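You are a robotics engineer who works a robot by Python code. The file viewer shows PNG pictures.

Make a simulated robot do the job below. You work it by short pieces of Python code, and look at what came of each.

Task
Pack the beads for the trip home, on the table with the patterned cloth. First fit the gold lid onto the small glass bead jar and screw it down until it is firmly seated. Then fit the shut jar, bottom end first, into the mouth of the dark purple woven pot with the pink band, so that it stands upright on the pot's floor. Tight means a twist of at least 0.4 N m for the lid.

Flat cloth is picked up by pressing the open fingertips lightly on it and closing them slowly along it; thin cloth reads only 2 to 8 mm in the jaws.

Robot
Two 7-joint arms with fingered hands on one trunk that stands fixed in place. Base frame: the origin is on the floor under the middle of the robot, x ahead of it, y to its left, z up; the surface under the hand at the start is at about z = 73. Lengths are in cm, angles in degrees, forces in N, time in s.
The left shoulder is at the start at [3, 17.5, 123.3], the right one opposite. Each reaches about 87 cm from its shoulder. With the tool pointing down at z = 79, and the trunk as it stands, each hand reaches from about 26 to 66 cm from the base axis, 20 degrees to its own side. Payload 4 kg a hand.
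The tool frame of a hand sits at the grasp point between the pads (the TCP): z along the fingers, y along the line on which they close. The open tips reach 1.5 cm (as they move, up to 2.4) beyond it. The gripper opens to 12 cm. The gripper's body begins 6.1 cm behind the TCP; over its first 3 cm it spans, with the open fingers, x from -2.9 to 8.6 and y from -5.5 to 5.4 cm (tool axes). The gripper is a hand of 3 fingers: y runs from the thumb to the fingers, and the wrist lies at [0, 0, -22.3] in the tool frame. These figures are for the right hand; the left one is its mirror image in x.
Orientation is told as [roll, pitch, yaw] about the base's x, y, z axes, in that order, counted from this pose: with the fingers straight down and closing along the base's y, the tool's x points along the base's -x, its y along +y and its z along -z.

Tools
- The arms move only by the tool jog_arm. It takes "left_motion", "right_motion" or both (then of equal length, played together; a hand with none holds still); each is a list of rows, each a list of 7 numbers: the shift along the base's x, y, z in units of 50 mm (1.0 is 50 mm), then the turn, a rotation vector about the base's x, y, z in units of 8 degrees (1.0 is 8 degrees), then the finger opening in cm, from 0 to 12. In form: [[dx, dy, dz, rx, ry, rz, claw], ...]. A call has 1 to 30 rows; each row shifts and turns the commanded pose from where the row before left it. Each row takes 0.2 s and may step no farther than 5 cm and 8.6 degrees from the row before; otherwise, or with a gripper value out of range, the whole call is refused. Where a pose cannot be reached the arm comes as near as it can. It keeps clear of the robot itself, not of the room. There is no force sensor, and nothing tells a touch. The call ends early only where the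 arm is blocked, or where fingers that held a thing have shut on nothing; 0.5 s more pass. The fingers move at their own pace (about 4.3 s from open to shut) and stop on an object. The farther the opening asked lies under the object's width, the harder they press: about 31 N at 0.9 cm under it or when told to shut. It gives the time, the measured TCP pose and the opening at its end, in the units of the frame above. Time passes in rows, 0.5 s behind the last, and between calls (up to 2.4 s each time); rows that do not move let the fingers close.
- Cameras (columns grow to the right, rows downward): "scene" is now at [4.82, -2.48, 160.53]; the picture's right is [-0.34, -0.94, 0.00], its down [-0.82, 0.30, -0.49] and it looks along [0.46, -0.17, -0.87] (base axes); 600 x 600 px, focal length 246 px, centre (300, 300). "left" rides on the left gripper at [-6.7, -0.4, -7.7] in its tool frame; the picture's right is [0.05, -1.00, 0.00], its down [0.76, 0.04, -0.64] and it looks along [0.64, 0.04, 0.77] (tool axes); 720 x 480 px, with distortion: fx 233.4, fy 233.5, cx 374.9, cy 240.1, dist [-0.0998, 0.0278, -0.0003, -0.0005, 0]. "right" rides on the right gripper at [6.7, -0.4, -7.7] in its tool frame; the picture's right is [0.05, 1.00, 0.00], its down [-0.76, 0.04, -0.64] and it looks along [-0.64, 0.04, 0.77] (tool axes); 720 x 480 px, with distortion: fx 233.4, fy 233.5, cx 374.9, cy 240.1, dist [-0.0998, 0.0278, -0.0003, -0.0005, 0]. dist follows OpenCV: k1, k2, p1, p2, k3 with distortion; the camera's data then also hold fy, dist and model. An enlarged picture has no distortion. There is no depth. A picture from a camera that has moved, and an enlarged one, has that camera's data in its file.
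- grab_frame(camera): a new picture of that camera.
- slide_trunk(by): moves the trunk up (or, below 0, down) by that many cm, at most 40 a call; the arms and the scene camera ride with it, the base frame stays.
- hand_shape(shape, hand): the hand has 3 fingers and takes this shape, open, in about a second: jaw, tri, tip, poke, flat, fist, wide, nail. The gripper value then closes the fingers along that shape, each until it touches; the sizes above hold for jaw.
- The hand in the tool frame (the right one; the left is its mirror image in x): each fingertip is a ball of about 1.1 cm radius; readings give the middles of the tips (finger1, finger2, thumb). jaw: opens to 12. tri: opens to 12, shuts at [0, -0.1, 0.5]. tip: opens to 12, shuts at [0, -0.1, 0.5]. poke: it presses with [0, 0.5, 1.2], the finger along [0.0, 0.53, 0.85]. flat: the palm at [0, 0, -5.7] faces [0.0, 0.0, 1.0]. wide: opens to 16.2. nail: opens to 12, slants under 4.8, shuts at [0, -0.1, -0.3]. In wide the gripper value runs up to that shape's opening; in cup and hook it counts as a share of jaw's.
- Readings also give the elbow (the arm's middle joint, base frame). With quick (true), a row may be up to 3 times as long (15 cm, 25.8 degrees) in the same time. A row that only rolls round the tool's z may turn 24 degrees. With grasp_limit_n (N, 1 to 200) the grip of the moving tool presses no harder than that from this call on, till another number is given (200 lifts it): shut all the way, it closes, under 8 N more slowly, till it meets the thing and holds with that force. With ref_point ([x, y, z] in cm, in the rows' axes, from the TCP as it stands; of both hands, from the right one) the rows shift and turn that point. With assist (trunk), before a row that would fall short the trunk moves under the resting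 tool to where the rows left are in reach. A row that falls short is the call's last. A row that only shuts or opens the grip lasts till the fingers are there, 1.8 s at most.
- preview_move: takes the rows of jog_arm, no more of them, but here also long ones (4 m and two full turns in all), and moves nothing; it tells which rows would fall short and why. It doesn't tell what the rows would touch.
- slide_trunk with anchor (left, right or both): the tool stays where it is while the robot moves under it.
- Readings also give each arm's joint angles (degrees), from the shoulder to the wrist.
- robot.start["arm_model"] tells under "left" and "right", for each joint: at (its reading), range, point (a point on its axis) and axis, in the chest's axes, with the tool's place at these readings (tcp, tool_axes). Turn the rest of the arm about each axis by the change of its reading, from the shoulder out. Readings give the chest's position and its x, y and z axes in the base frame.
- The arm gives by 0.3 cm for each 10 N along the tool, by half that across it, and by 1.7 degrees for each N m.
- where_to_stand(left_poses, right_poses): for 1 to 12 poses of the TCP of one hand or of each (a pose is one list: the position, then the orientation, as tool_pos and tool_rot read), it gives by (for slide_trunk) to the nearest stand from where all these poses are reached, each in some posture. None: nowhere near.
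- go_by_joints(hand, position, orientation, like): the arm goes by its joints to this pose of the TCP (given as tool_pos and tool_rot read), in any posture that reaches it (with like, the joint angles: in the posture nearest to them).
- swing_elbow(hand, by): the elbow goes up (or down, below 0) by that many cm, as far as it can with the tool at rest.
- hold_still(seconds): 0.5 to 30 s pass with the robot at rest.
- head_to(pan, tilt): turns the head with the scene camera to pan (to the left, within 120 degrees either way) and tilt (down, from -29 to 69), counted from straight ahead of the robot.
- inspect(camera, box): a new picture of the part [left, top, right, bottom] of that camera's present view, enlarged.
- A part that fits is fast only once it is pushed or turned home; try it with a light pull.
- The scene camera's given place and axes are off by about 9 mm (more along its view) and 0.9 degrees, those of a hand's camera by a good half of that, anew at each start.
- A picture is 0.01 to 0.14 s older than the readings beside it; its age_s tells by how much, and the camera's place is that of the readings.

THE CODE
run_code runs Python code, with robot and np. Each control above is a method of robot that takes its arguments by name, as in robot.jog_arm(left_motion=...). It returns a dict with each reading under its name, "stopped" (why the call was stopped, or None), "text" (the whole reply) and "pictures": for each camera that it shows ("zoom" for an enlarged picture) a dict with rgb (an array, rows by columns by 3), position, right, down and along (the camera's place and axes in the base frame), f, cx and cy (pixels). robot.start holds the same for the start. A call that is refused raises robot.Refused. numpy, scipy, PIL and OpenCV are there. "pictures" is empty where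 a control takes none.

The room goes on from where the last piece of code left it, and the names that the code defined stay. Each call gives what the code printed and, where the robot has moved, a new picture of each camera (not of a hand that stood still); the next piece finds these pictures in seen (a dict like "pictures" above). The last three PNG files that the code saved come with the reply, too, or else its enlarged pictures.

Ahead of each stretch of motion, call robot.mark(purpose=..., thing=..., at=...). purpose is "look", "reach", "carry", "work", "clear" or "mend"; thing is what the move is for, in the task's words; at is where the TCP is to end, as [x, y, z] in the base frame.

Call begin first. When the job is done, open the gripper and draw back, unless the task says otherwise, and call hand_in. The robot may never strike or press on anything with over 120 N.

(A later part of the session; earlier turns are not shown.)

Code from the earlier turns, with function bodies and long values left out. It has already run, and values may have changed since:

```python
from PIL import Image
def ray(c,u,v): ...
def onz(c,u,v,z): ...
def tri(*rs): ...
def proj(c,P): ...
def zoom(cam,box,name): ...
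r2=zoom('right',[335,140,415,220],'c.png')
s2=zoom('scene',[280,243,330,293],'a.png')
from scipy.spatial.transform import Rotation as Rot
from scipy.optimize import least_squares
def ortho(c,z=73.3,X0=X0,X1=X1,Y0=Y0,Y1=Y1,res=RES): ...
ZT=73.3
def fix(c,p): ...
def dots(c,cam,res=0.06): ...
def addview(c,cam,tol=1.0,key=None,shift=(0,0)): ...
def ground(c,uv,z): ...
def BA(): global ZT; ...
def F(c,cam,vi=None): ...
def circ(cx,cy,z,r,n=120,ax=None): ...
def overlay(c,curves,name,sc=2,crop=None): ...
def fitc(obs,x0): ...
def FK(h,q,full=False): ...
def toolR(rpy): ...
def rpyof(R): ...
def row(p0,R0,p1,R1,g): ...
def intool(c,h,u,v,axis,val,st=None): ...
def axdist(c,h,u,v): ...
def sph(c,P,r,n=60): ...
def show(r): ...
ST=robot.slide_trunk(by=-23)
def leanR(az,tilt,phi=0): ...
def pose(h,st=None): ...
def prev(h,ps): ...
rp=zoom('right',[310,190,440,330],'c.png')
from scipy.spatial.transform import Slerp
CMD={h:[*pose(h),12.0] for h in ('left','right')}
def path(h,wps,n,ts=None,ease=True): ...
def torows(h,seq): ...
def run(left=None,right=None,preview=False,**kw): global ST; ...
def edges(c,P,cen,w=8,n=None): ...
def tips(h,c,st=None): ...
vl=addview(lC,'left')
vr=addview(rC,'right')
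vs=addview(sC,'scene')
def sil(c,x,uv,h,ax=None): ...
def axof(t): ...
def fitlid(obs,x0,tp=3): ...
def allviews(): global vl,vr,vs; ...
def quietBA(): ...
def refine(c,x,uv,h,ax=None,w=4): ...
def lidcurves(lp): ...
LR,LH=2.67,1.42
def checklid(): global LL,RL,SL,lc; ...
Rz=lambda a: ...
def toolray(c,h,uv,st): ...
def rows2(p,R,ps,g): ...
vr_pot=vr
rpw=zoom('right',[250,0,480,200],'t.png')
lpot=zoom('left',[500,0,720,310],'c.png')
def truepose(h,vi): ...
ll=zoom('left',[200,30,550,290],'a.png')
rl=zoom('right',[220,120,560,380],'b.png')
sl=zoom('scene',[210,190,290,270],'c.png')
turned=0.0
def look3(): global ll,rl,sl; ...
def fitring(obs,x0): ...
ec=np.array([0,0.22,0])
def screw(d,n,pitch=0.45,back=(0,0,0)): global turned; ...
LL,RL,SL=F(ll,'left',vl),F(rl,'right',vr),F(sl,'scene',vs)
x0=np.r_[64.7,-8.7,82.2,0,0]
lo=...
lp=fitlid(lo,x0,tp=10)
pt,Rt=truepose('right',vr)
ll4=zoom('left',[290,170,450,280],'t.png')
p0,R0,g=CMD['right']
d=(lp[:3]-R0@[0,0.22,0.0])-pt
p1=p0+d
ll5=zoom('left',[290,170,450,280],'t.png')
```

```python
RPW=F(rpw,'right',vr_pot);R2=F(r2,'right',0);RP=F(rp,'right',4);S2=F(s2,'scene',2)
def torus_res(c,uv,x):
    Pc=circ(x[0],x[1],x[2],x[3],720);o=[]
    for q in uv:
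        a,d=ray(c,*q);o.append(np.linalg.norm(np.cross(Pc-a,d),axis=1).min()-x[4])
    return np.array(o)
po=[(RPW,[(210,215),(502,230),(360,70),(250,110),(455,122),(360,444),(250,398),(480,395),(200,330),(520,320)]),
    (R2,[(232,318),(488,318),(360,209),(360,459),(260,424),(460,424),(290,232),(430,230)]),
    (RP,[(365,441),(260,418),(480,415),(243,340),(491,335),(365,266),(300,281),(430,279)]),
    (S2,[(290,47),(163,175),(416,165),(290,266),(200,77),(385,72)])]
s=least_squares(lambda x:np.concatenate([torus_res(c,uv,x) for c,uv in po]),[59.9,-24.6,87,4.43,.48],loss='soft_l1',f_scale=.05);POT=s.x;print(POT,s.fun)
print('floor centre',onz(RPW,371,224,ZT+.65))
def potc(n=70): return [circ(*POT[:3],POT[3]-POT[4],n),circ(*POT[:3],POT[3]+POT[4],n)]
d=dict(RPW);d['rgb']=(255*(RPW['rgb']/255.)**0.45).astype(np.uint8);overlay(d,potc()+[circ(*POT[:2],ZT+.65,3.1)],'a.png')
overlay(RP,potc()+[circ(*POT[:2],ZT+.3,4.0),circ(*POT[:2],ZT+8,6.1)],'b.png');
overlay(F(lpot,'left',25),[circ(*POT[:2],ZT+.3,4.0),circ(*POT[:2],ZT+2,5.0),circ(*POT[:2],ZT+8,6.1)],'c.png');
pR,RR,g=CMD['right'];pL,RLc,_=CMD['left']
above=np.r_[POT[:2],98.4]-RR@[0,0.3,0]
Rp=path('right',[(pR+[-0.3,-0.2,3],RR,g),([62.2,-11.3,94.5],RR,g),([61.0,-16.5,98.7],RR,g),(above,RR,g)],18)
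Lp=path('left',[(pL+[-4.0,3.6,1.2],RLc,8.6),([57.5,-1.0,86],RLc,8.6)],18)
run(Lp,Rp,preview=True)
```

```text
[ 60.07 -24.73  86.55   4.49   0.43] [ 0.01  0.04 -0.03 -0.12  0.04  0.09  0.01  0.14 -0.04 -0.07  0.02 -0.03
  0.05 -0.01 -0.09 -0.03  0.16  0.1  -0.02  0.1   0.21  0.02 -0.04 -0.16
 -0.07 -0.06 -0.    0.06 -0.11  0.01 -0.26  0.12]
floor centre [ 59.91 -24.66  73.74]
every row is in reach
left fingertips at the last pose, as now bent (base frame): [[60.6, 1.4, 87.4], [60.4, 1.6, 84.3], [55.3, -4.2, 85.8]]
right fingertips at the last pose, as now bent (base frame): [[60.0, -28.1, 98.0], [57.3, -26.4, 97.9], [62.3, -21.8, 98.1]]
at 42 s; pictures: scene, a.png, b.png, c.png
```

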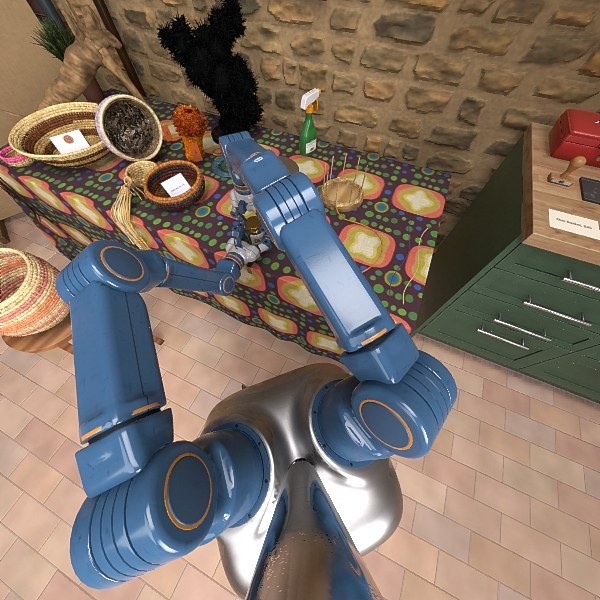

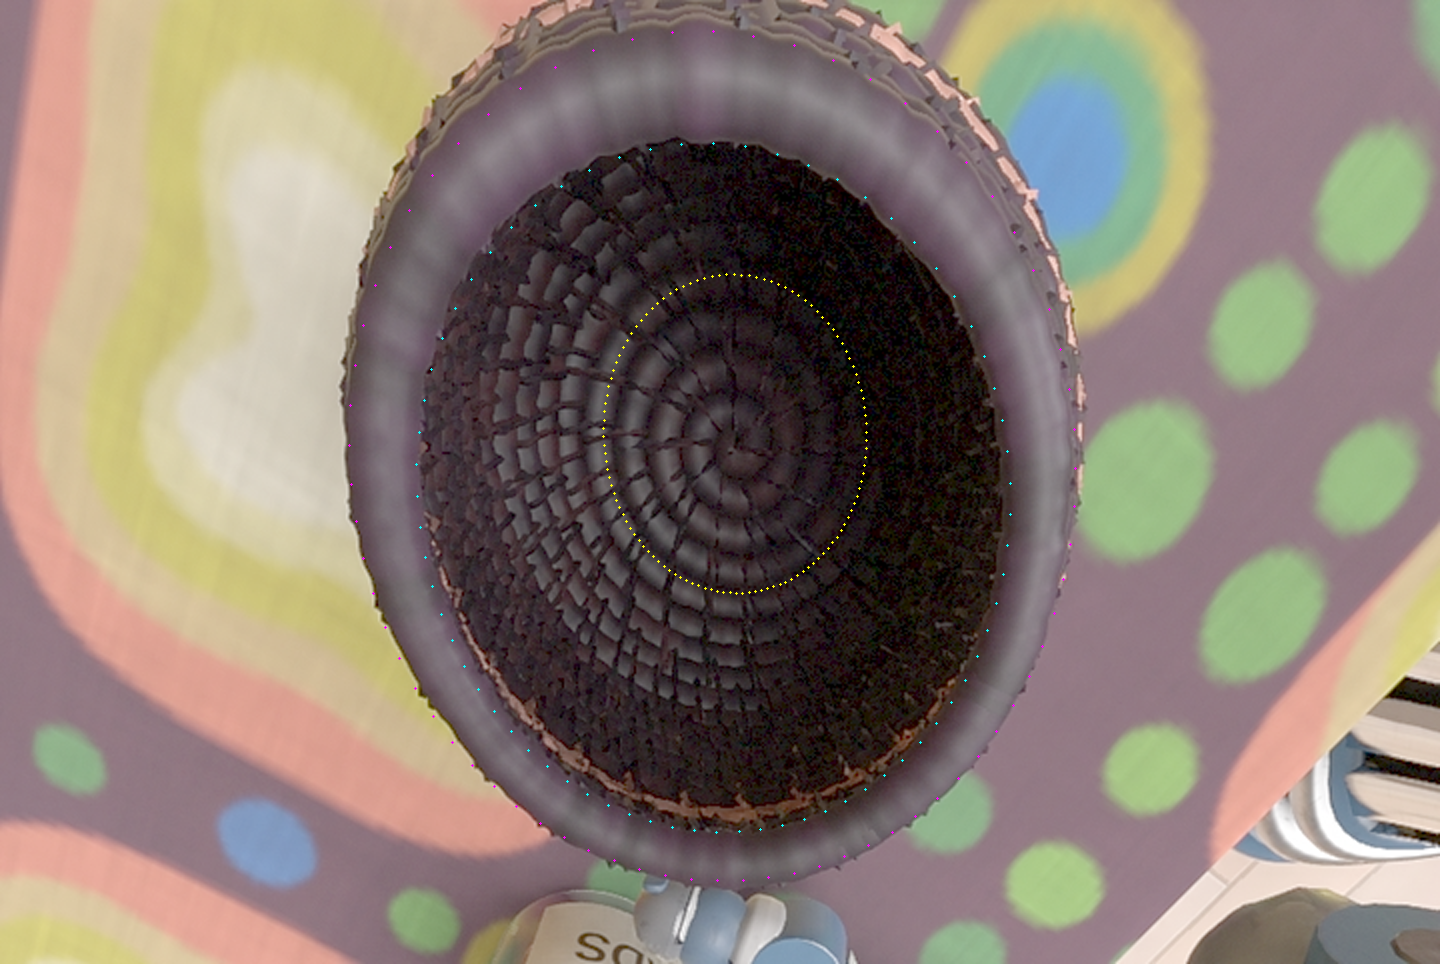

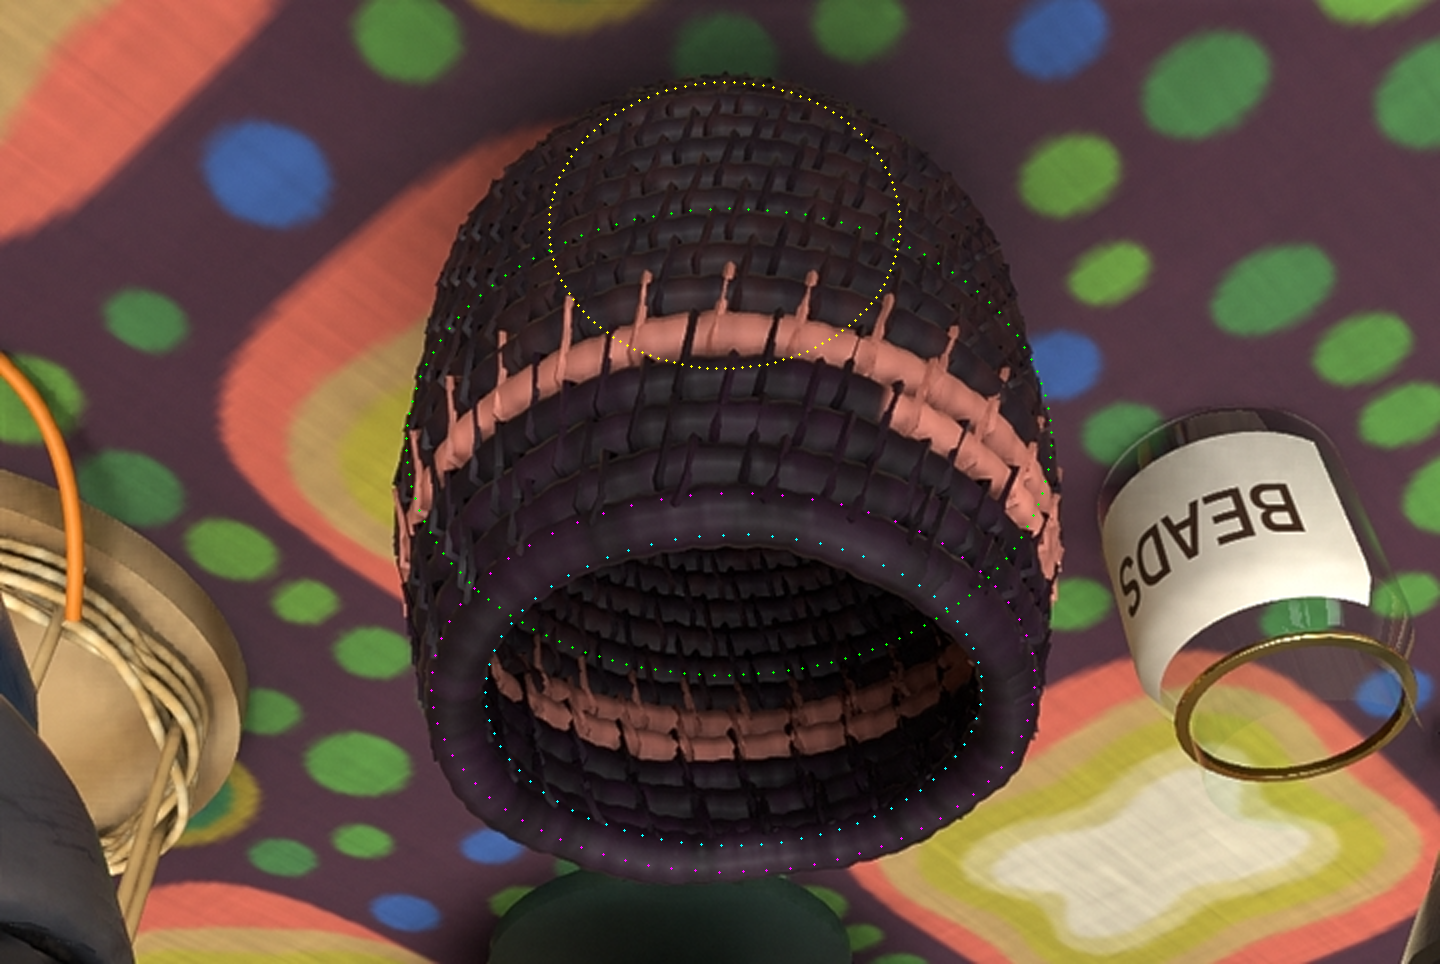

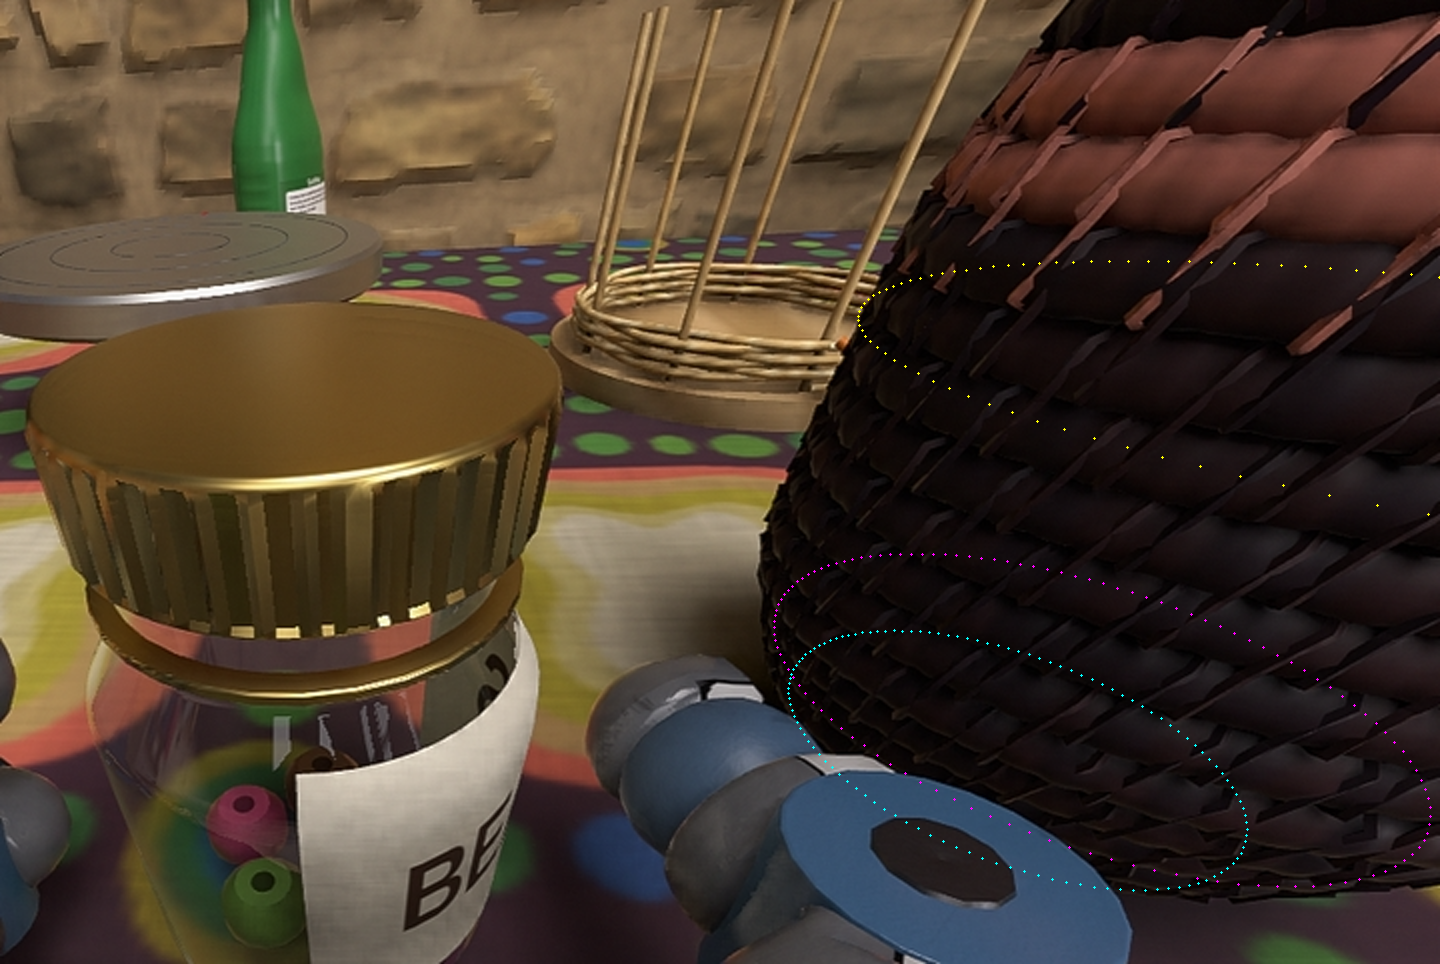

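```python
PC=np.array([60.0,-24.7])
robot.mark(purpose='clear',thing='small glass bead jar',at=[57.5,-1.0,86.0])
run([(pL,RLc,6.1),(pL,RLc,6.7),(pL+[-0.3,0.27,0.05],RLc,7.3)])
pL=CMD['left'][0]
above=np.r_[PC,97.8]-RR@[0,0.3,0]
Rp=path('right',[(pR+[-0.3,-0.2,3],RR,g),([62.2,-11.3,94.5],RR,g),([61.0,-16.5,98.3],RR,g),(above,RR,g)],18)
Lp=path('left',[(pL+[-4.0,3.6,1.2],RLc,8.6),([57.5,-1.0,86],RLc,8.6)],18,ts=[0.3,1])
robot.mark(purpose='carry',thing='shut jar',at=[float(above[0]),float(above[1]),88.8])
run(Lp[:3],Rp[:3])
look3()
```

```text
clock: 43.6
left_tool_pos: [63.9, -8.1, 77.47]
left_tool_rot: [-0.6, -84.4, -40.5]
left_gripper_width: 7.28
left_shape: jaw
left_fingertips: [[-1.57, 4.71, 0.48], [1.61, 4.55, 0.48], [0.01, -4.85, 0.22]]
left_joint angles: [2.7, 74.6, 8.9, 91.2, -40.3, -55.0, 76.9]
left_elbow: [35.93, 20.59, 105.21]
right_tool_pos: [64.51, -8.76, 82.24]
right_tool_rot: [0.0, 0.1, 142.1]
right_gripper_width: 4.47
right_shape: jaw
right_fingertips: [[1.41, 3.24, 0.46], [-1.67, 3.15, 0.55], [-0.02, -3.34, 0.29]]
right_joint angles: [-19.9, 72.4, -34.2, 41.4, 13.1, 72.9, 131.3]
right_elbow: [34.52, -11.43, 110.19]
left joints allow a turn about the tool's z of: [330.0, -220.0]
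trunk travel left (down, up): [-6.5, 47.5]
chest position: [0.05, -0.05, 100.27]
chest axes: [[1.0, 0.0, -0.0006], [0.0, 1.0, -0.0001], [0.0006, 0.0001, 1.0]]
head pan, tilt: [-20.2, 60.7]
left err [ 0.12 -0.09 -0.06] [ 0.02  0.11 -0.1 ]
right err [-0.18 -0.01 -0.1 ] [-0.06 -0.08  0.1 ]
clock: 44.6
left_tool_pos: [61.94, -6.38, 77.78]
left_tool_rot: [-0.2, -84.5, -40.7]
left_gripper_width: 7.81
left_shape: jaw
left_fingertips: [[-1.46, 4.98, 0.49], [1.59, 4.9, 0.55], [0.01, -5.14, 0.32]]
left_joint angles: [4.5, 72.0, 8.5, 97.3, -40.7, -58.1, 75.1]
left_elbow: [35.76, 21.71, 105.75]
right_tool_pos: [64.37, -8.94, 85.55]
right_tool_rot: [0.0, 0.1, 142.1]
right_gripper_width: 4.46
right_shape: jaw
right_fingertips: [[1.5, 3.21, 0.41], [-1.67, 3.15, 0.55], [-0.02, -3.34, 0.29]]
right_joint angles: [-21.1, 69.3, -34.6, 41.8, 12.5, 75.7, 131.3]
right_elbow: [33.79, -11.72, 112.15]
left joints allow a turn about the tool's z of: [330.0, -220.0]
right joints allow a turn about the tool's z of: [50.0, -320.0]
trunk travel left (down, up): [-6.5, 47.5]
chest position: [0.07, -0.06, 100.27]
chest axes: [[1.0, 0.0, -0.0008], [0.0, 1.0, 0.0], [0.0008, 0.0, 1.0]]
head pan, tilt: [-20.2, 60.7]
left err [ 0.12 -0.04 -0.11] [-0.01  0.01  0.1 ]
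right err [ 0.02  0.04 -0.05] [-0.06 -0.08  0.1 ]
at 45 s; pictures: scene, right, left, a.png, b.png, c.png
```

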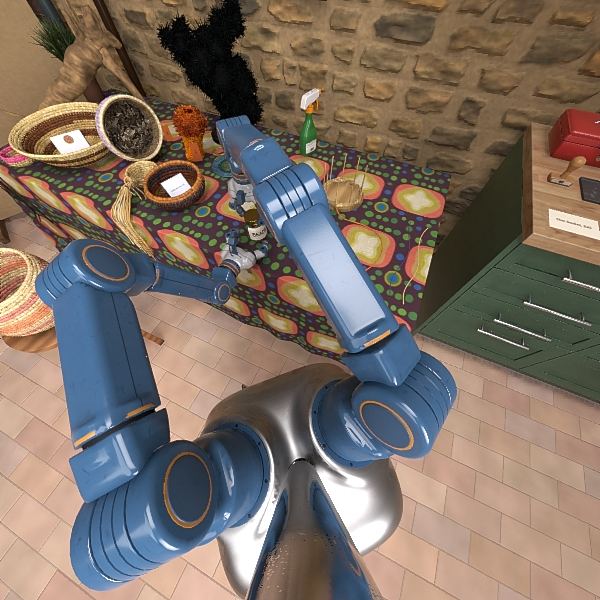

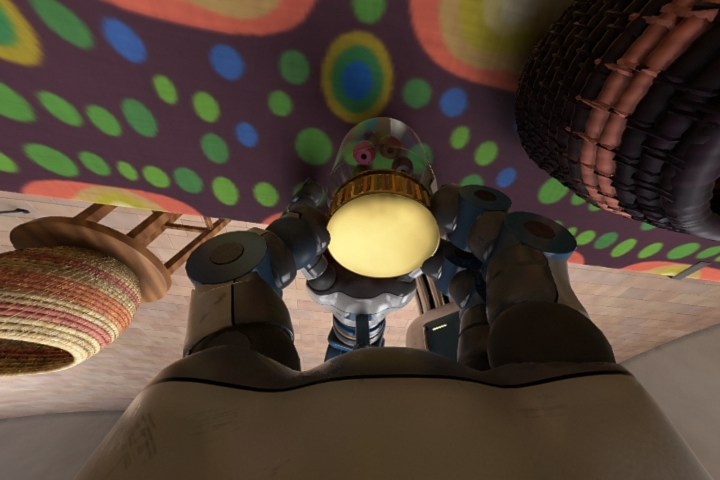

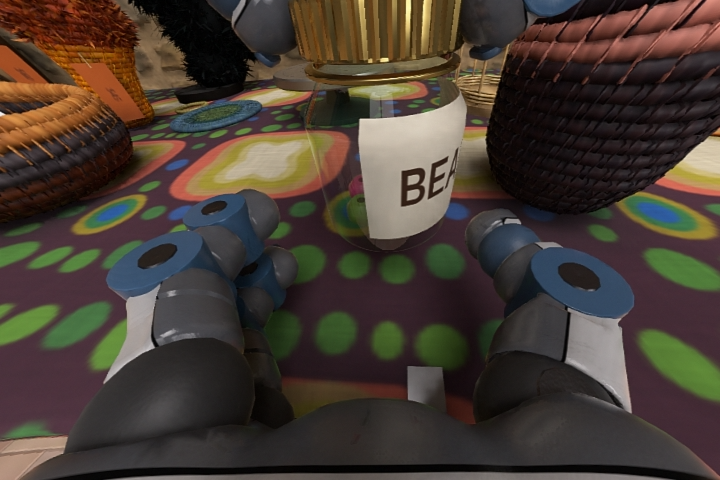

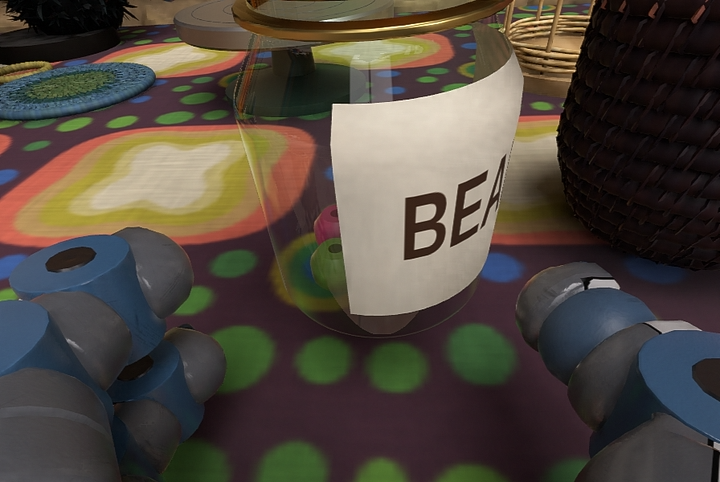

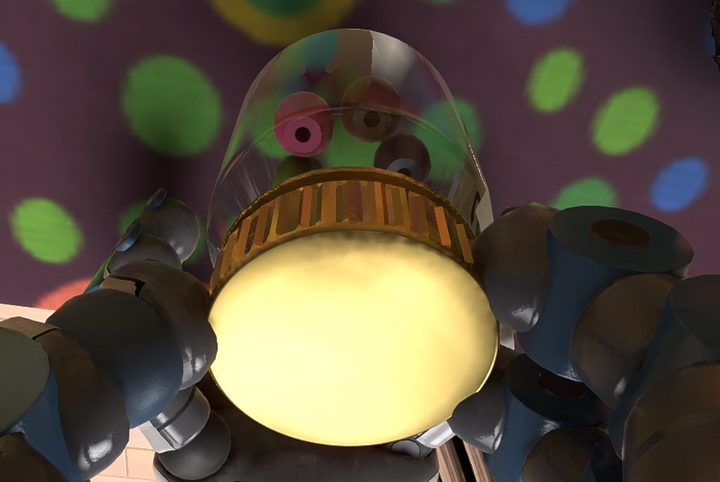

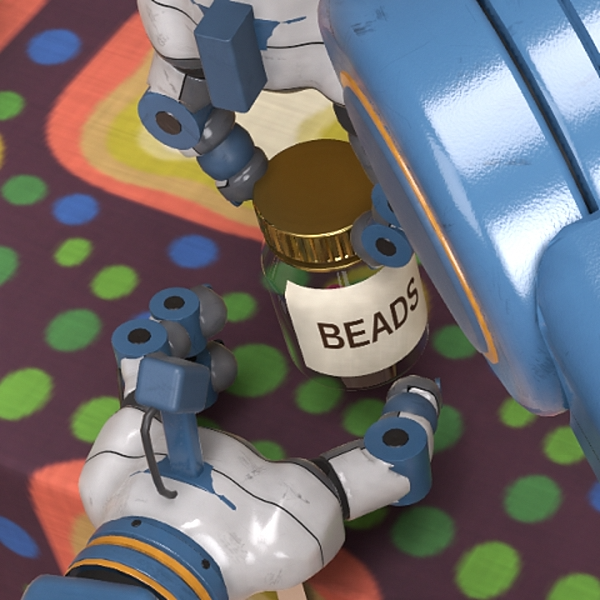

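```python
allviews();quietBA()
ll=zoom('left',[220,0,550,270],'t.png');LL,RL,SL=F(ll,'left',vl),F(rl,'right',vr),F(sl,'scene',vs);L0=F(seen['left'],'left',vl);rl_h=rl
JR=3.1
def fitjar(lo,bo,x0):
    def f(x):
        a=axof(x[3:5])
        return np.concatenate([sil(c,np.r_[x[:3],LR],uv,LH,a)/w for c,uv,w in lo]+[sil(c,np.r_[x[:3]-3.2*a,x[5]],uv,x[6],a)/w for c,uv,w in bo]+[[(x[5]-3.1)/.1,(x[6]-5.4)/.4]])
    s=least_squares(f,x0,loss='soft_l1');print(s.x,np.abs(s.fun).max());return s.x
lo=[(RL,[(350,446),(280,433),(430,432),(235,402),(475,398),(497,345)],.02),(L0,[(289,5),(299,50),(463,5),(458,45),(378,64)],.03),(SL,[(315,140),(280,150),(350,146)],.04)]
bo=[(RL,[(355,28),(300,42),(410,48),(235,130),(212,195),(455,105),(485,185)],.03),(L0,[(306,130),(326,205),(466,128),(385,251),(350,242),(420,243)],.03),(SL,[(265,290),(285,350),(355,392),(428,310)],.05)]
jp=fitjar(lo,bo,np.r_[64.3,-9.1,85.6,0,0,3.1,5.4])
pt,Rt=truepose('right',vr);jt_p=Rt.T@(jp[:3]-pt);jt_a=Rt.T@axof(jp[3:5]);print(jt_p,jt_a)
def jarcurves(jp): a=axof(jp[3:5]);return lidcurves(jp[:5])+[circ(*(jp[:3]-3.2*a),jp[5],70,a),circ(*(jp[:3]-(3.2+jp[6])*a),jp[5],70,a)]
for c,n in ((LL,'a'),(RL,'b'),(SL,'c')): overlay(c,jarcurves(jp),n+'.png',sc=1.5)
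```

```text
left 18 18 101
right 17 16 101
scene 27 27 101
scene [-0.29  0.68 -1.29 -0.07  0.36  0.07] [0.06 0.05 0.08 0.03 0.04 0.04]
left [-0.01 -0.12  0.47 -0.13  0.32 -0.14] [0.03 0.02 0.03 0.04 0.03 0.04]
right [-0.19  0.36 -0.59  0.35  0.16  0.61] [0.02 0.03 0.04 0.03 0.04 0.04]
ZT 73.07040875770781 0.029865607224731333
37 left 18 med 0.015 [ 0.01 -0.04 -0.02 -0.03  0.03 -0.06]
38 right 16 med 0.005 [ 0.02 -0.01 -0.01  0.01  0.01 -0.03]
39 scene 27 med 0.005 [ 0.    0.01 -0.02  0.01  0.    0.  ]
[64.03 -8.98 85.61 -1.58  3.4   3.23  5.33] 8.28676295081989
[-0.26  0.22 -0.05] [-0.06 -0.03 -1.  ]
at 45 s; pictures: a.png, b.png, c.png
```

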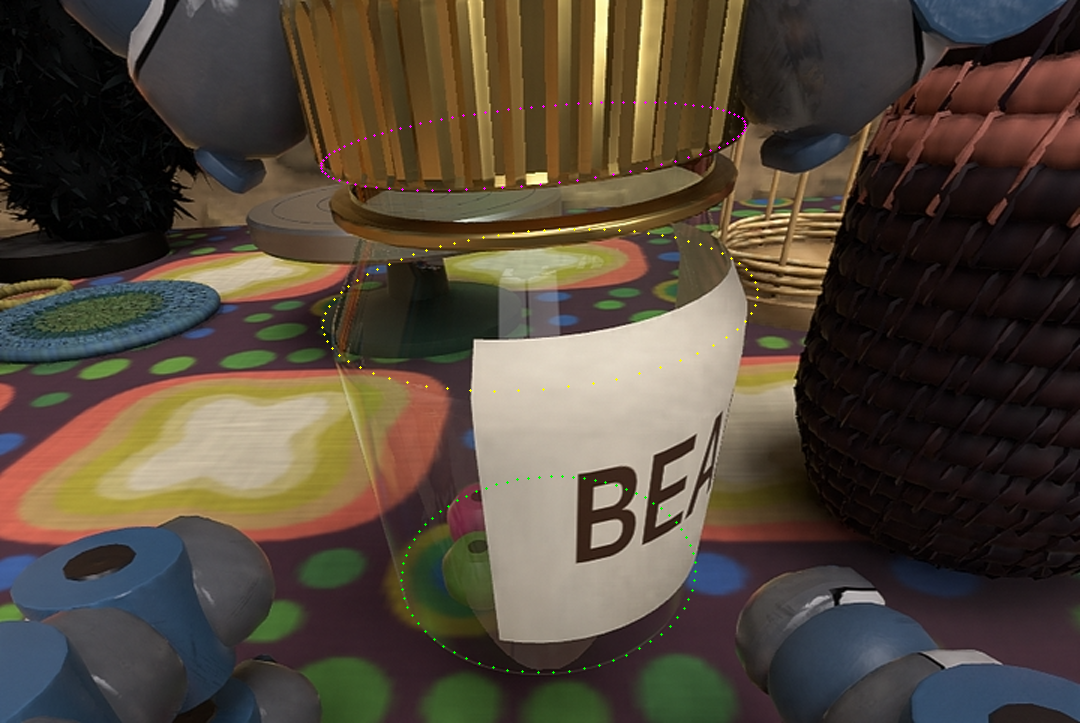

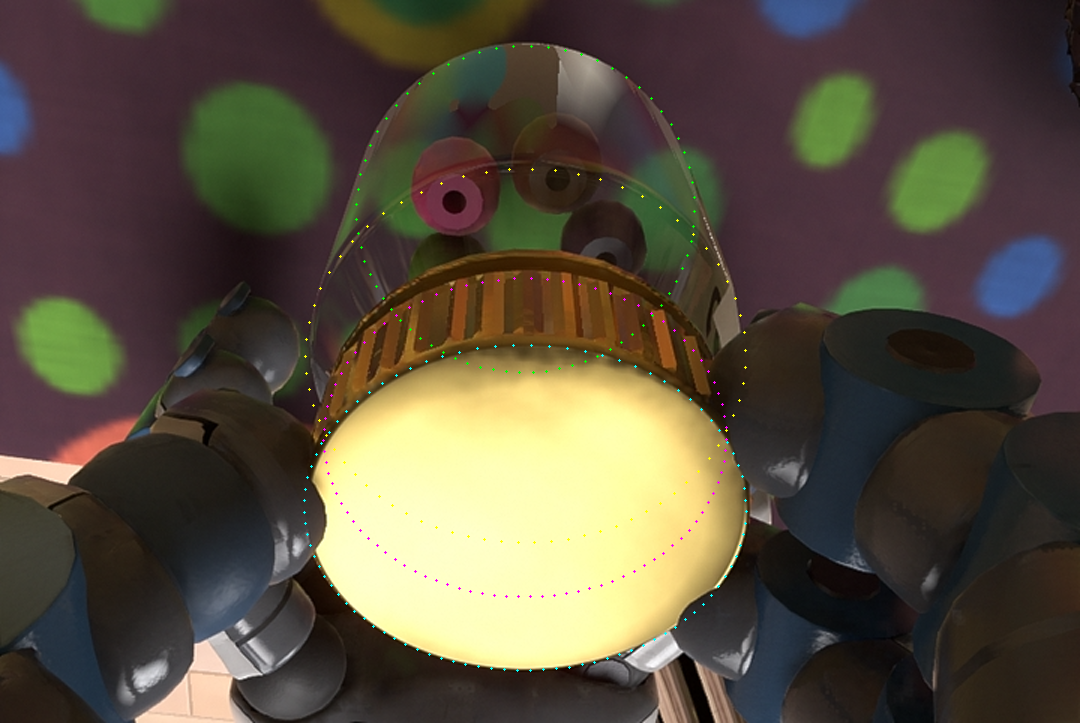

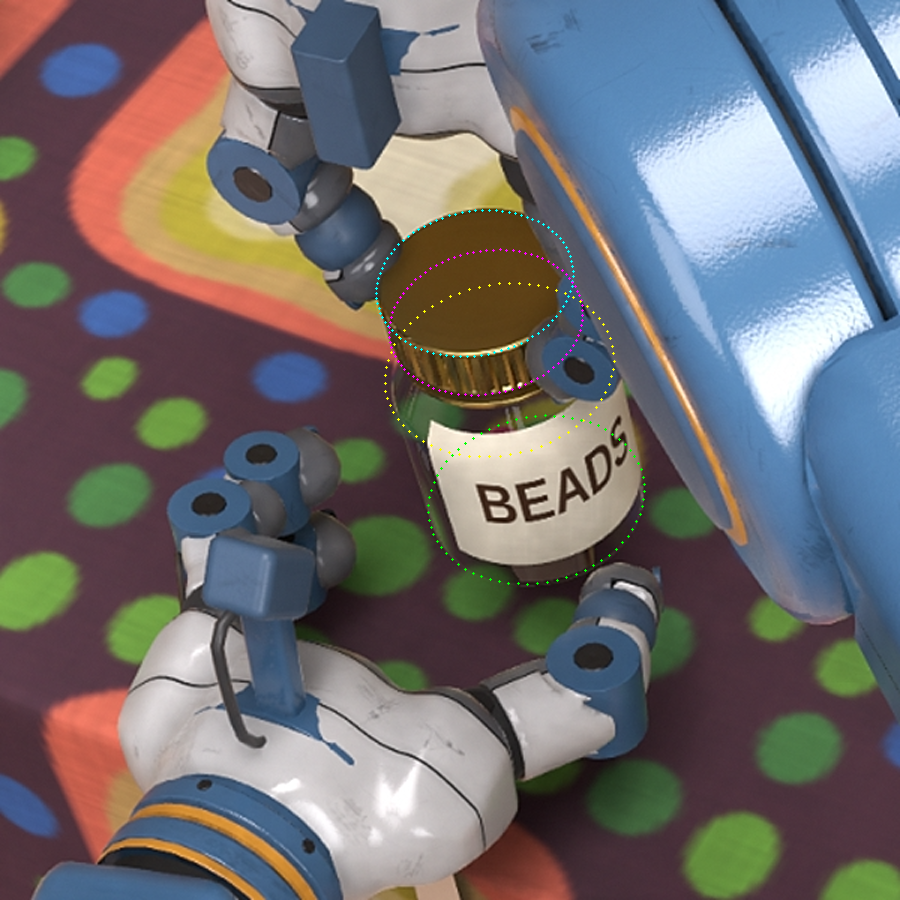

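```python
RR=CMD['right'][1]
Rc=Rot.align_vectors([[0,0,1]],[RR@jt_a])[0].as_matrix();RRp=Rc@RR
above=np.r_[PC,97.7]-RRp@jt_p;dlt=above-Rp[-1][0]
rest=Rp[3:];n=len(rest);sl_=Slerp([0,1],Rot.from_matrix([RR,RRp]))
Rp2=[(p+dlt*(k+1)/n,sl_((k+1)/n).as_matrix(),g) for k,(p,R,g) in enumerate(rest)]
run(Lp[3:],Rp2,preview=True)
robot.mark(purpose='carry',thing='shut jar',at=[float(above[0]),float(above[1]),88.6])
run(Lp[3:],Rp2)
vl=addview(zoom('left',[200,60,720,400],'t.png'),'left');vr=addview(zoom('right',[60,0,700,300],'t.png'),'right');quietBA()
ll=zoom('left',[400,0,680,250],'t.png');rl=zoom('right',[270,70,500,290],'t.png');rl_h2=zoom('right',[270,110,500,290],'c.png')
LL,RL=F(ll,'left',vl),F(rl,'right',vr)
def jarnow():
    pt,Rt=truepose('right',vr);a=Rt@jt_a;j=np.r_[pt+Rt@jt_p,np.degrees(np.arctan(a[:2]/a[2])),3.15,5.4];print('jar',j);return j
jn=jarnow()
for c,n in ((LL,'a'),(RL,'b')): overlay(c,jarcurves(jn)+potc(),n+'.png',sc=2)
```

```text
every row is in reach
left fingertips at the last pose, as now bent (base frame): [[61.3, 2.3, 87.3], [61.1, 2.4, 84.3], [54.5, -5.1, 85.9]]
right fingertips at the last pose, as now bent (base frame): [[59.5, -28.1, 97.0], [57.0, -26.1, 97.1], [62.4, -22.0, 97.4]]
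clock: 48.1
left_tool_pos: [57.57, -1.03, 85.87]
left_tool_rot: [-0.7, -84.4, -40.2]
left_gripper_width: 8.66
left_shape: jaw
left_fingertips: [[-1.56, 5.34, 0.43], [1.53, 5.34, 0.54], [0.03, -5.51, 0.4]]
left_joint angles: [7.7, 54.0, 8.1, 116.4, -41.9, -59.9, 76.0]
left_elbow: [31.62, 26.51, 114.92]
right_tool_pos: [60.39, -24.75, 97.68]
right_tool_rot: [-1.9, -3.2, 142.1]
right_gripper_width: 4.46
right_shape: jaw
right_fingertips: [[1.5, 3.21, 0.41], [-1.69, 3.17, 0.55], [-0.02, -3.34, 0.29]]
right_joint angles: [-12.4, 50.7, -35.9, 46.7, 10.5, 86.5, 116.1]
right_elbow: [30.4, -20.25, 119.38]
left joints allow a turn about the tool's z of: [340.0, -240.0]
right joints allow a turn about the tool's z of: [60.0, -310.0]
trunk travel left (down, up): [-6.5, 47.5]
chest position: [0.06, -0.06, 100.28]
chest axes: [[1.0, 0.0, -0.0007], [0.0, 1.0, 0.0], [0.0007, 0.0, 1.0]]
head pan, tilt: [-20.2, 60.7]
left err [ 0.07 -0.03 -0.13] [0.01 0.12 0.1 ]
right err [ 0.05 -0.06  0.04] [ 0.12 -0.12  0.04]
left 36 35 102
right 36 36 103
scene [-0.32  0.68 -1.29 -0.08  0.38  0.1 ] [0.05 0.04 0.08 0.03 0.04 0.04]
left [ 0.01 -0.13  0.48 -0.14  0.31 -0.09] [0.03 0.02 0.03 0.03 0.03 0.04]
right [-0.17  0.35 -0.6   0.36  0.14  0.64] [0.02 0.03 0.04 0.03 0.04 0.04]
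ZT 73.06211179541168 0.027763561650632974
39 scene 27 med 0.005 [ 0.    0.01 -0.02  0.01  0.    0.  ]
40 left 35 med 0.009 [ 0.07 -0.04  0.03  0.03 -0.01  0.08]
41 right 36 med 0.005 [-0.02 -0.04 -0.04  0.06 -0.01 -0.03]
jar [ 60.12 -24.78  97.74  -0.19  -0.11   3.15   5.4 ]
at 48 s; pictures: scene, right, left, c.png, a.png, b.png
```

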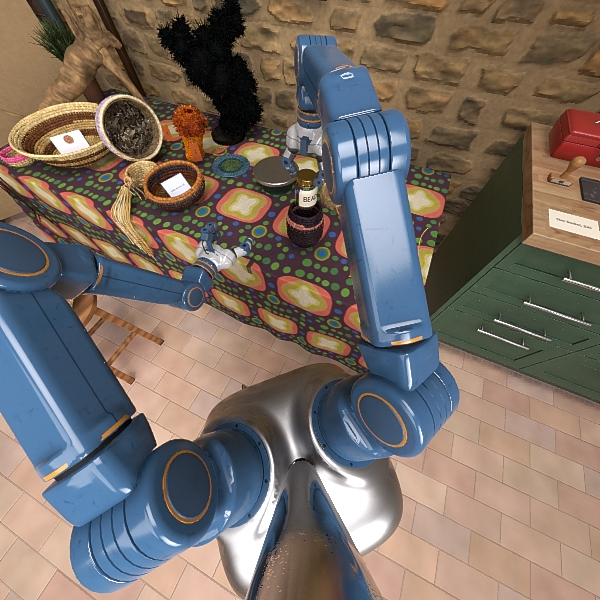

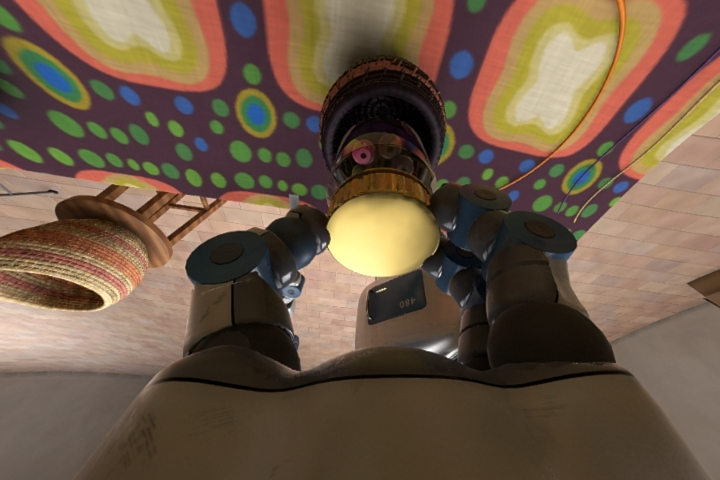

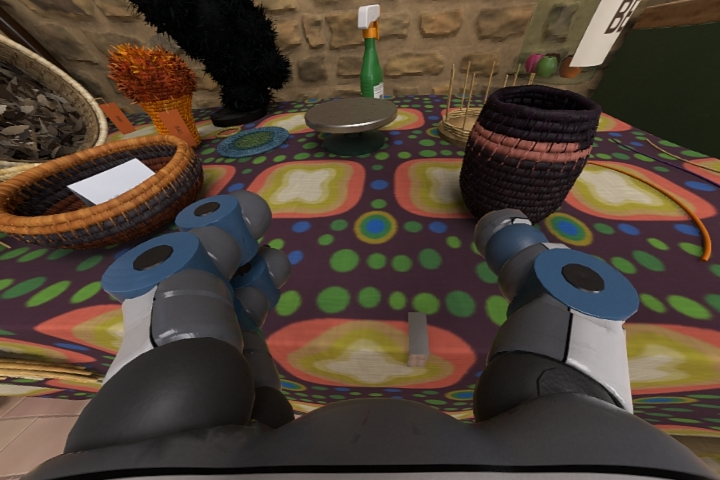

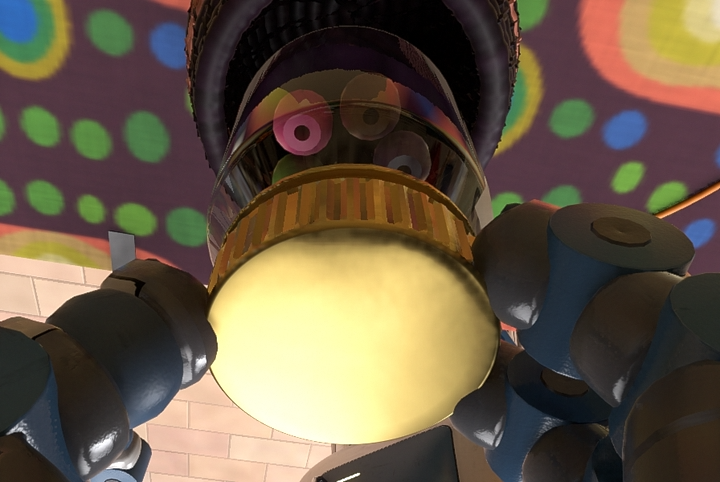

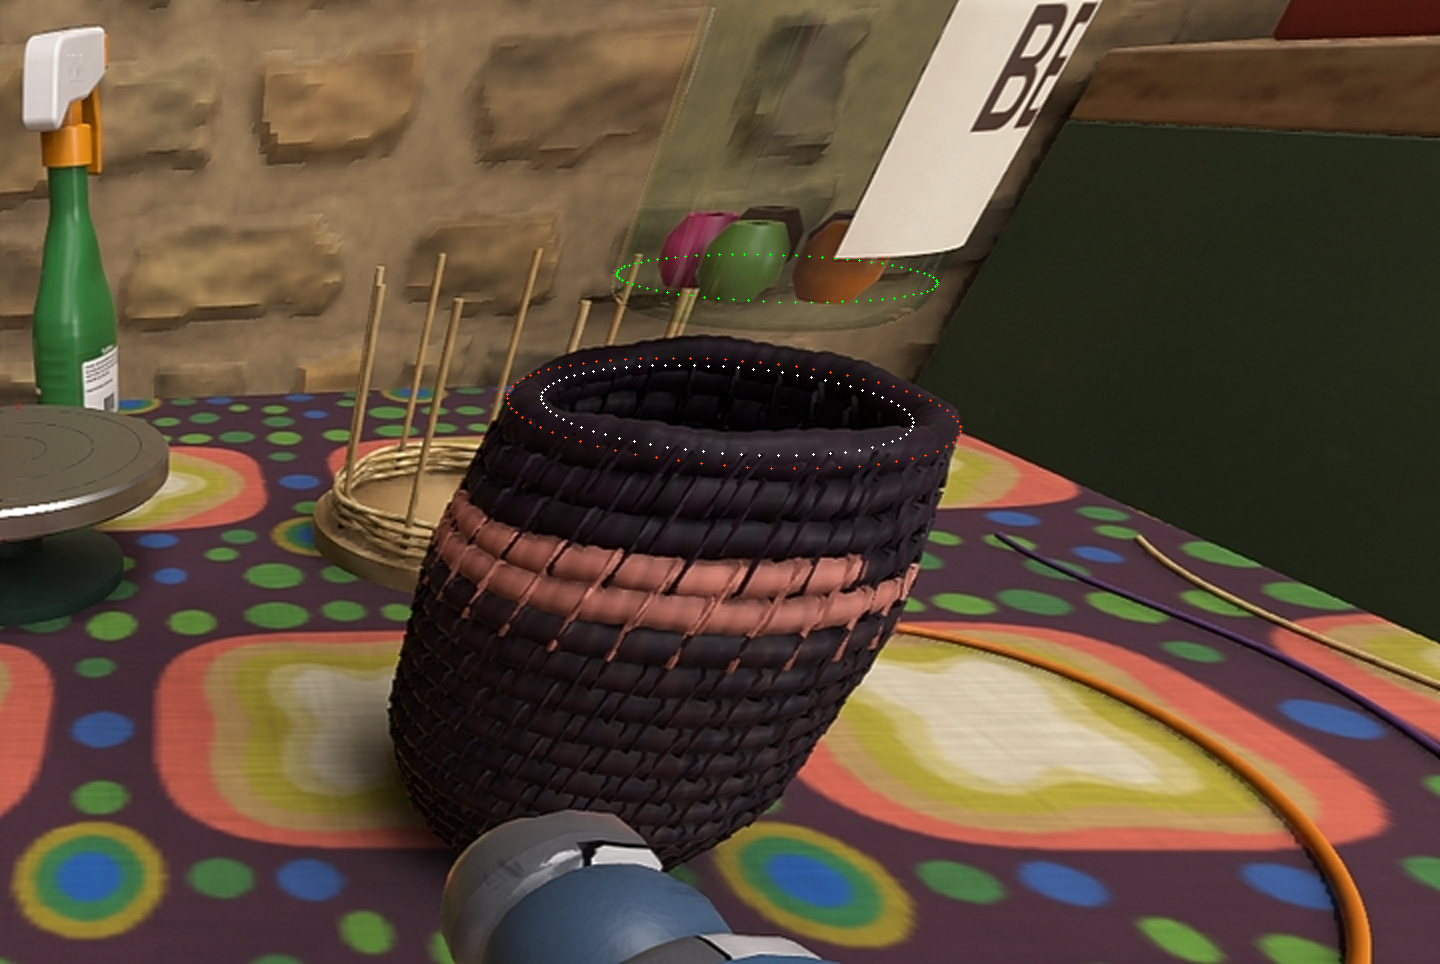

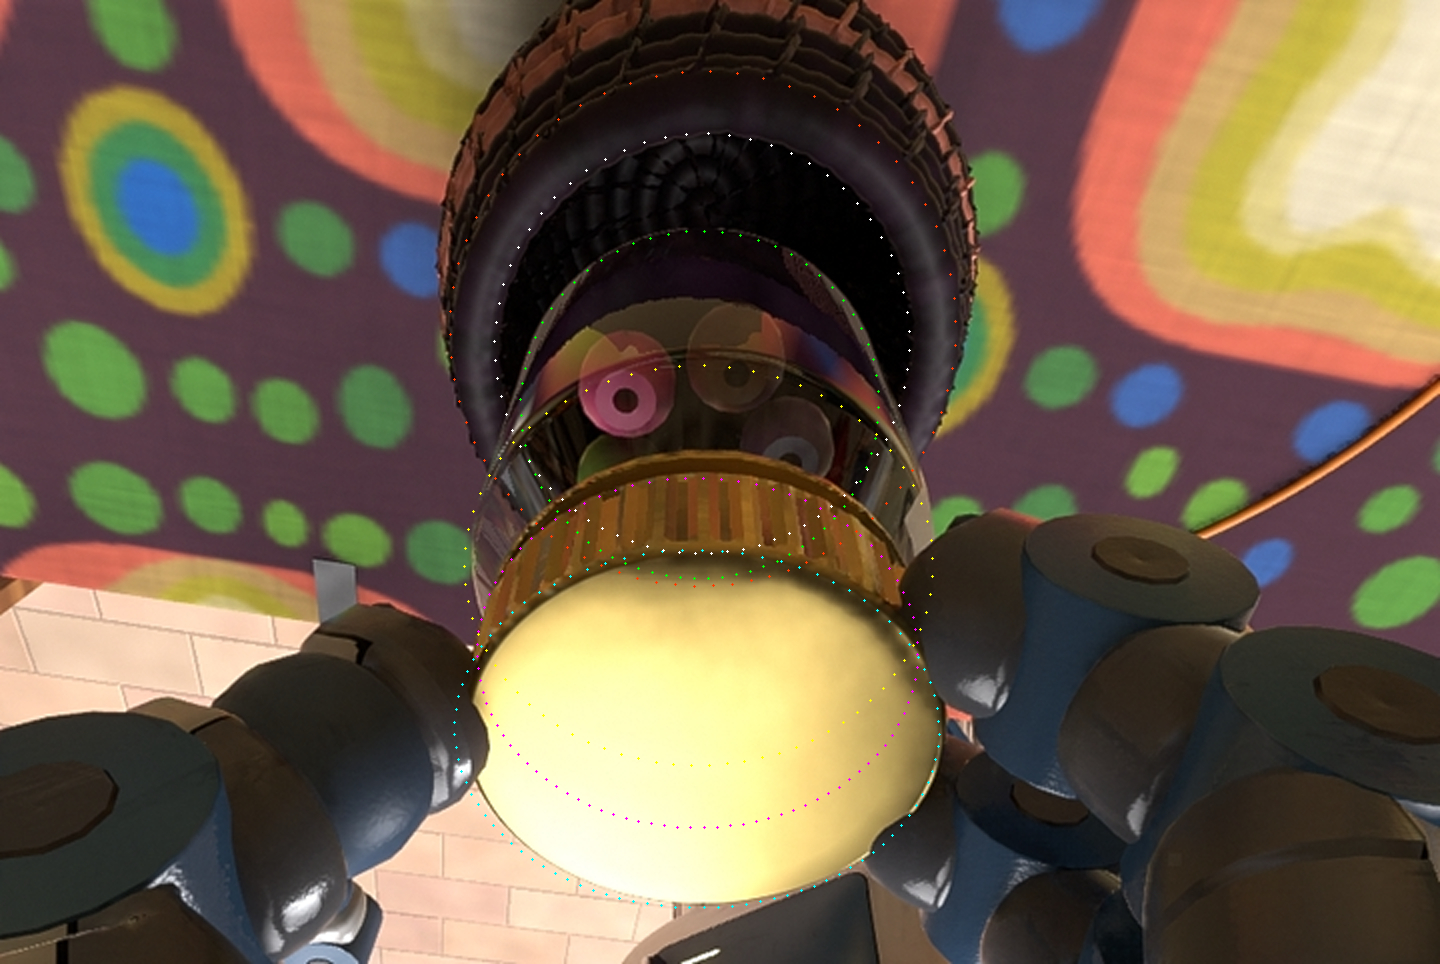

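```python
vs=addview(zoom('scene',[190,170,400,330],'t.png'),'scene');quietBA()
sl=zoom('scene',[265,160,355,250],'t.png');SL=F(sl,'scene',vs);jn=jarnow()
im0=overlay(SL,jarcurves(jn)+potc(),None,sc=1.5)
p0,R0,g=CMD['right']
p1=p0+np.r_[PC-jn[:2],89.0-jn[2]];print(p1)
robot.mark(purpose='carry',thing='shut jar',at=[float(p1[0]),float(p1[1]),88.5])
run(right=path('right',[(p1,R0,g)],10))
vl=addview(zoom('left',[200,60,720,400],'t.png'),'left');vr=addview(zoom('right',[60,0,700,300],'t.png'),'right');vs=addview(zoom('scene',[190,170,400,330],'t.png'),'scene');quietBA()
ll=zoom('left',[460,30,640,150],'t.png');rl=zoom('right',[220,70,560,330],'t.png');sl=zoom('scene',[275,175,345,245],'t.png')
LL,RL,SL=F(ll,'left',vl),F(rl,'right',vr),F(sl,'scene',vs);jn=jarnow()
for c,n in ((LL,'a'),(RL,'b')): overlay(c,lidcurves(jn[:5])+potc(),n+'.png',sc=2)
Image.fromarray(np.hstack([im0,overlay(SL,lidcurves(jn[:5])+potc(),None,sc=1.5)])).save('c.png')
```

```text
scene 44 44 103
scene [-0.32  0.68 -1.29 -0.08  0.38  0.1 ] [0.05 0.04 0.07 0.03 0.03 0.04]
left [ 0.01 -0.13  0.48 -0.14  0.31 -0.09] [0.03 0.02 0.03 0.03 0.03 0.04]
right [-0.18  0.35 -0.6   0.36  0.14  0.64] [0.02 0.03 0.04 0.03 0.04 0.04]
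ZT 73.06204033168369 0.02774839061404209
40 left 35 med 0.009 [ 0.07 -0.04  0.03  0.03 -0.01  0.08]
41 right 36 med 0.005 [-0.02 -0.04 -0.04  0.06 -0.01 -0.03]
42 scene 44 med 0.003 [0. 0. 0. 0. 0. 0.]
jar [ 60.12 -24.78  97.74  -0.19  -0.11   3.15   5.4 ]
[ 60.22 -24.61  88.9 ]
clock: 50.4
left_tool_pos: [57.57, -1.03, 85.87]
left_tool_rot: [-0.3, -84.4, -40.6]
left_gripper_width: 8.66
left_shape: jaw
left_fingertips: [[-1.56, 5.34, 0.43], [1.53, 5.34, 0.54], [0.03, -5.51, 0.4]]
left_joint angles: [7.7, 54.1, 8.1, 116.4, -41.9, -60.0, 75.9]
left_elbow: [31.62, 26.51, 114.92]
right_tool_pos: [60.16, -24.7, 88.9]
right_tool_rot: [-2.0, -3.3, 142.1]
right_gripper_width: 4.48
right_shape: jaw
right_fingertips: [[1.5, 3.21, 0.41], [-1.57, 3.22, 0.52], [-0.02, -3.34, 0.29]]
right_joint angles: [-11.9, 53.0, -35.0, 58.9, 11.3, 72.2, 114.4]
right_elbow: [31.22, -20.11, 118.24]
right joints allow a turn about the tool's z of: [70.0, -310.0]
trunk travel left (down, up): [-6.5, 47.5]
chest position: [0.05, -0.07, 100.28]
chest axes: [[1.0, 0.0, -0.0006], [0.0, 1.0, 0.0001], [0.0006, -0.0001, 1.0]]
head pan, tilt: [-20.2, 60.7]
left err [ 0.07 -0.03 -0.13] [0.04 0.09 0.1 ]
right err [-0.06 -0.09 -0.  ] [ 0.26 -0.1   0.04]
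left 38 38 103
right 23 23 103
scene 41 41 103
scene [-0.34  0.69 -1.29 -0.07  0.39  0.11] [0.05 0.04 0.07 0.03 0.03 0.03]
left [ 0.02 -0.14  0.49 -0.14  0.3  -0.07] [0.03 0.02 0.03 0.03 0.02 0.03]
right [-0.17  0.35 -0.6   0.36  0.13  0.65] [0.02 0.03 0.03 0.03 0.03 0.03]
ZT 73.05389313768184 0.02631038921882656
43 left 38 med 0.009 [ 0.06 -0.04  0.03  0.03 -0.01  0.07]
44 right 23 med 0.009 [ 0.01  0.05 -0.05 -0.04  0.01 -0.05]
45 scene 41 med 0.003 [-0.  0. -0.  0.  0.  0.]
jar [ 59.81 -24.72  89.04  -0.09  -0.31   3.15   5.4 ]
at 50 s; pictures: scene, right, a.png, b.png, c.png
```

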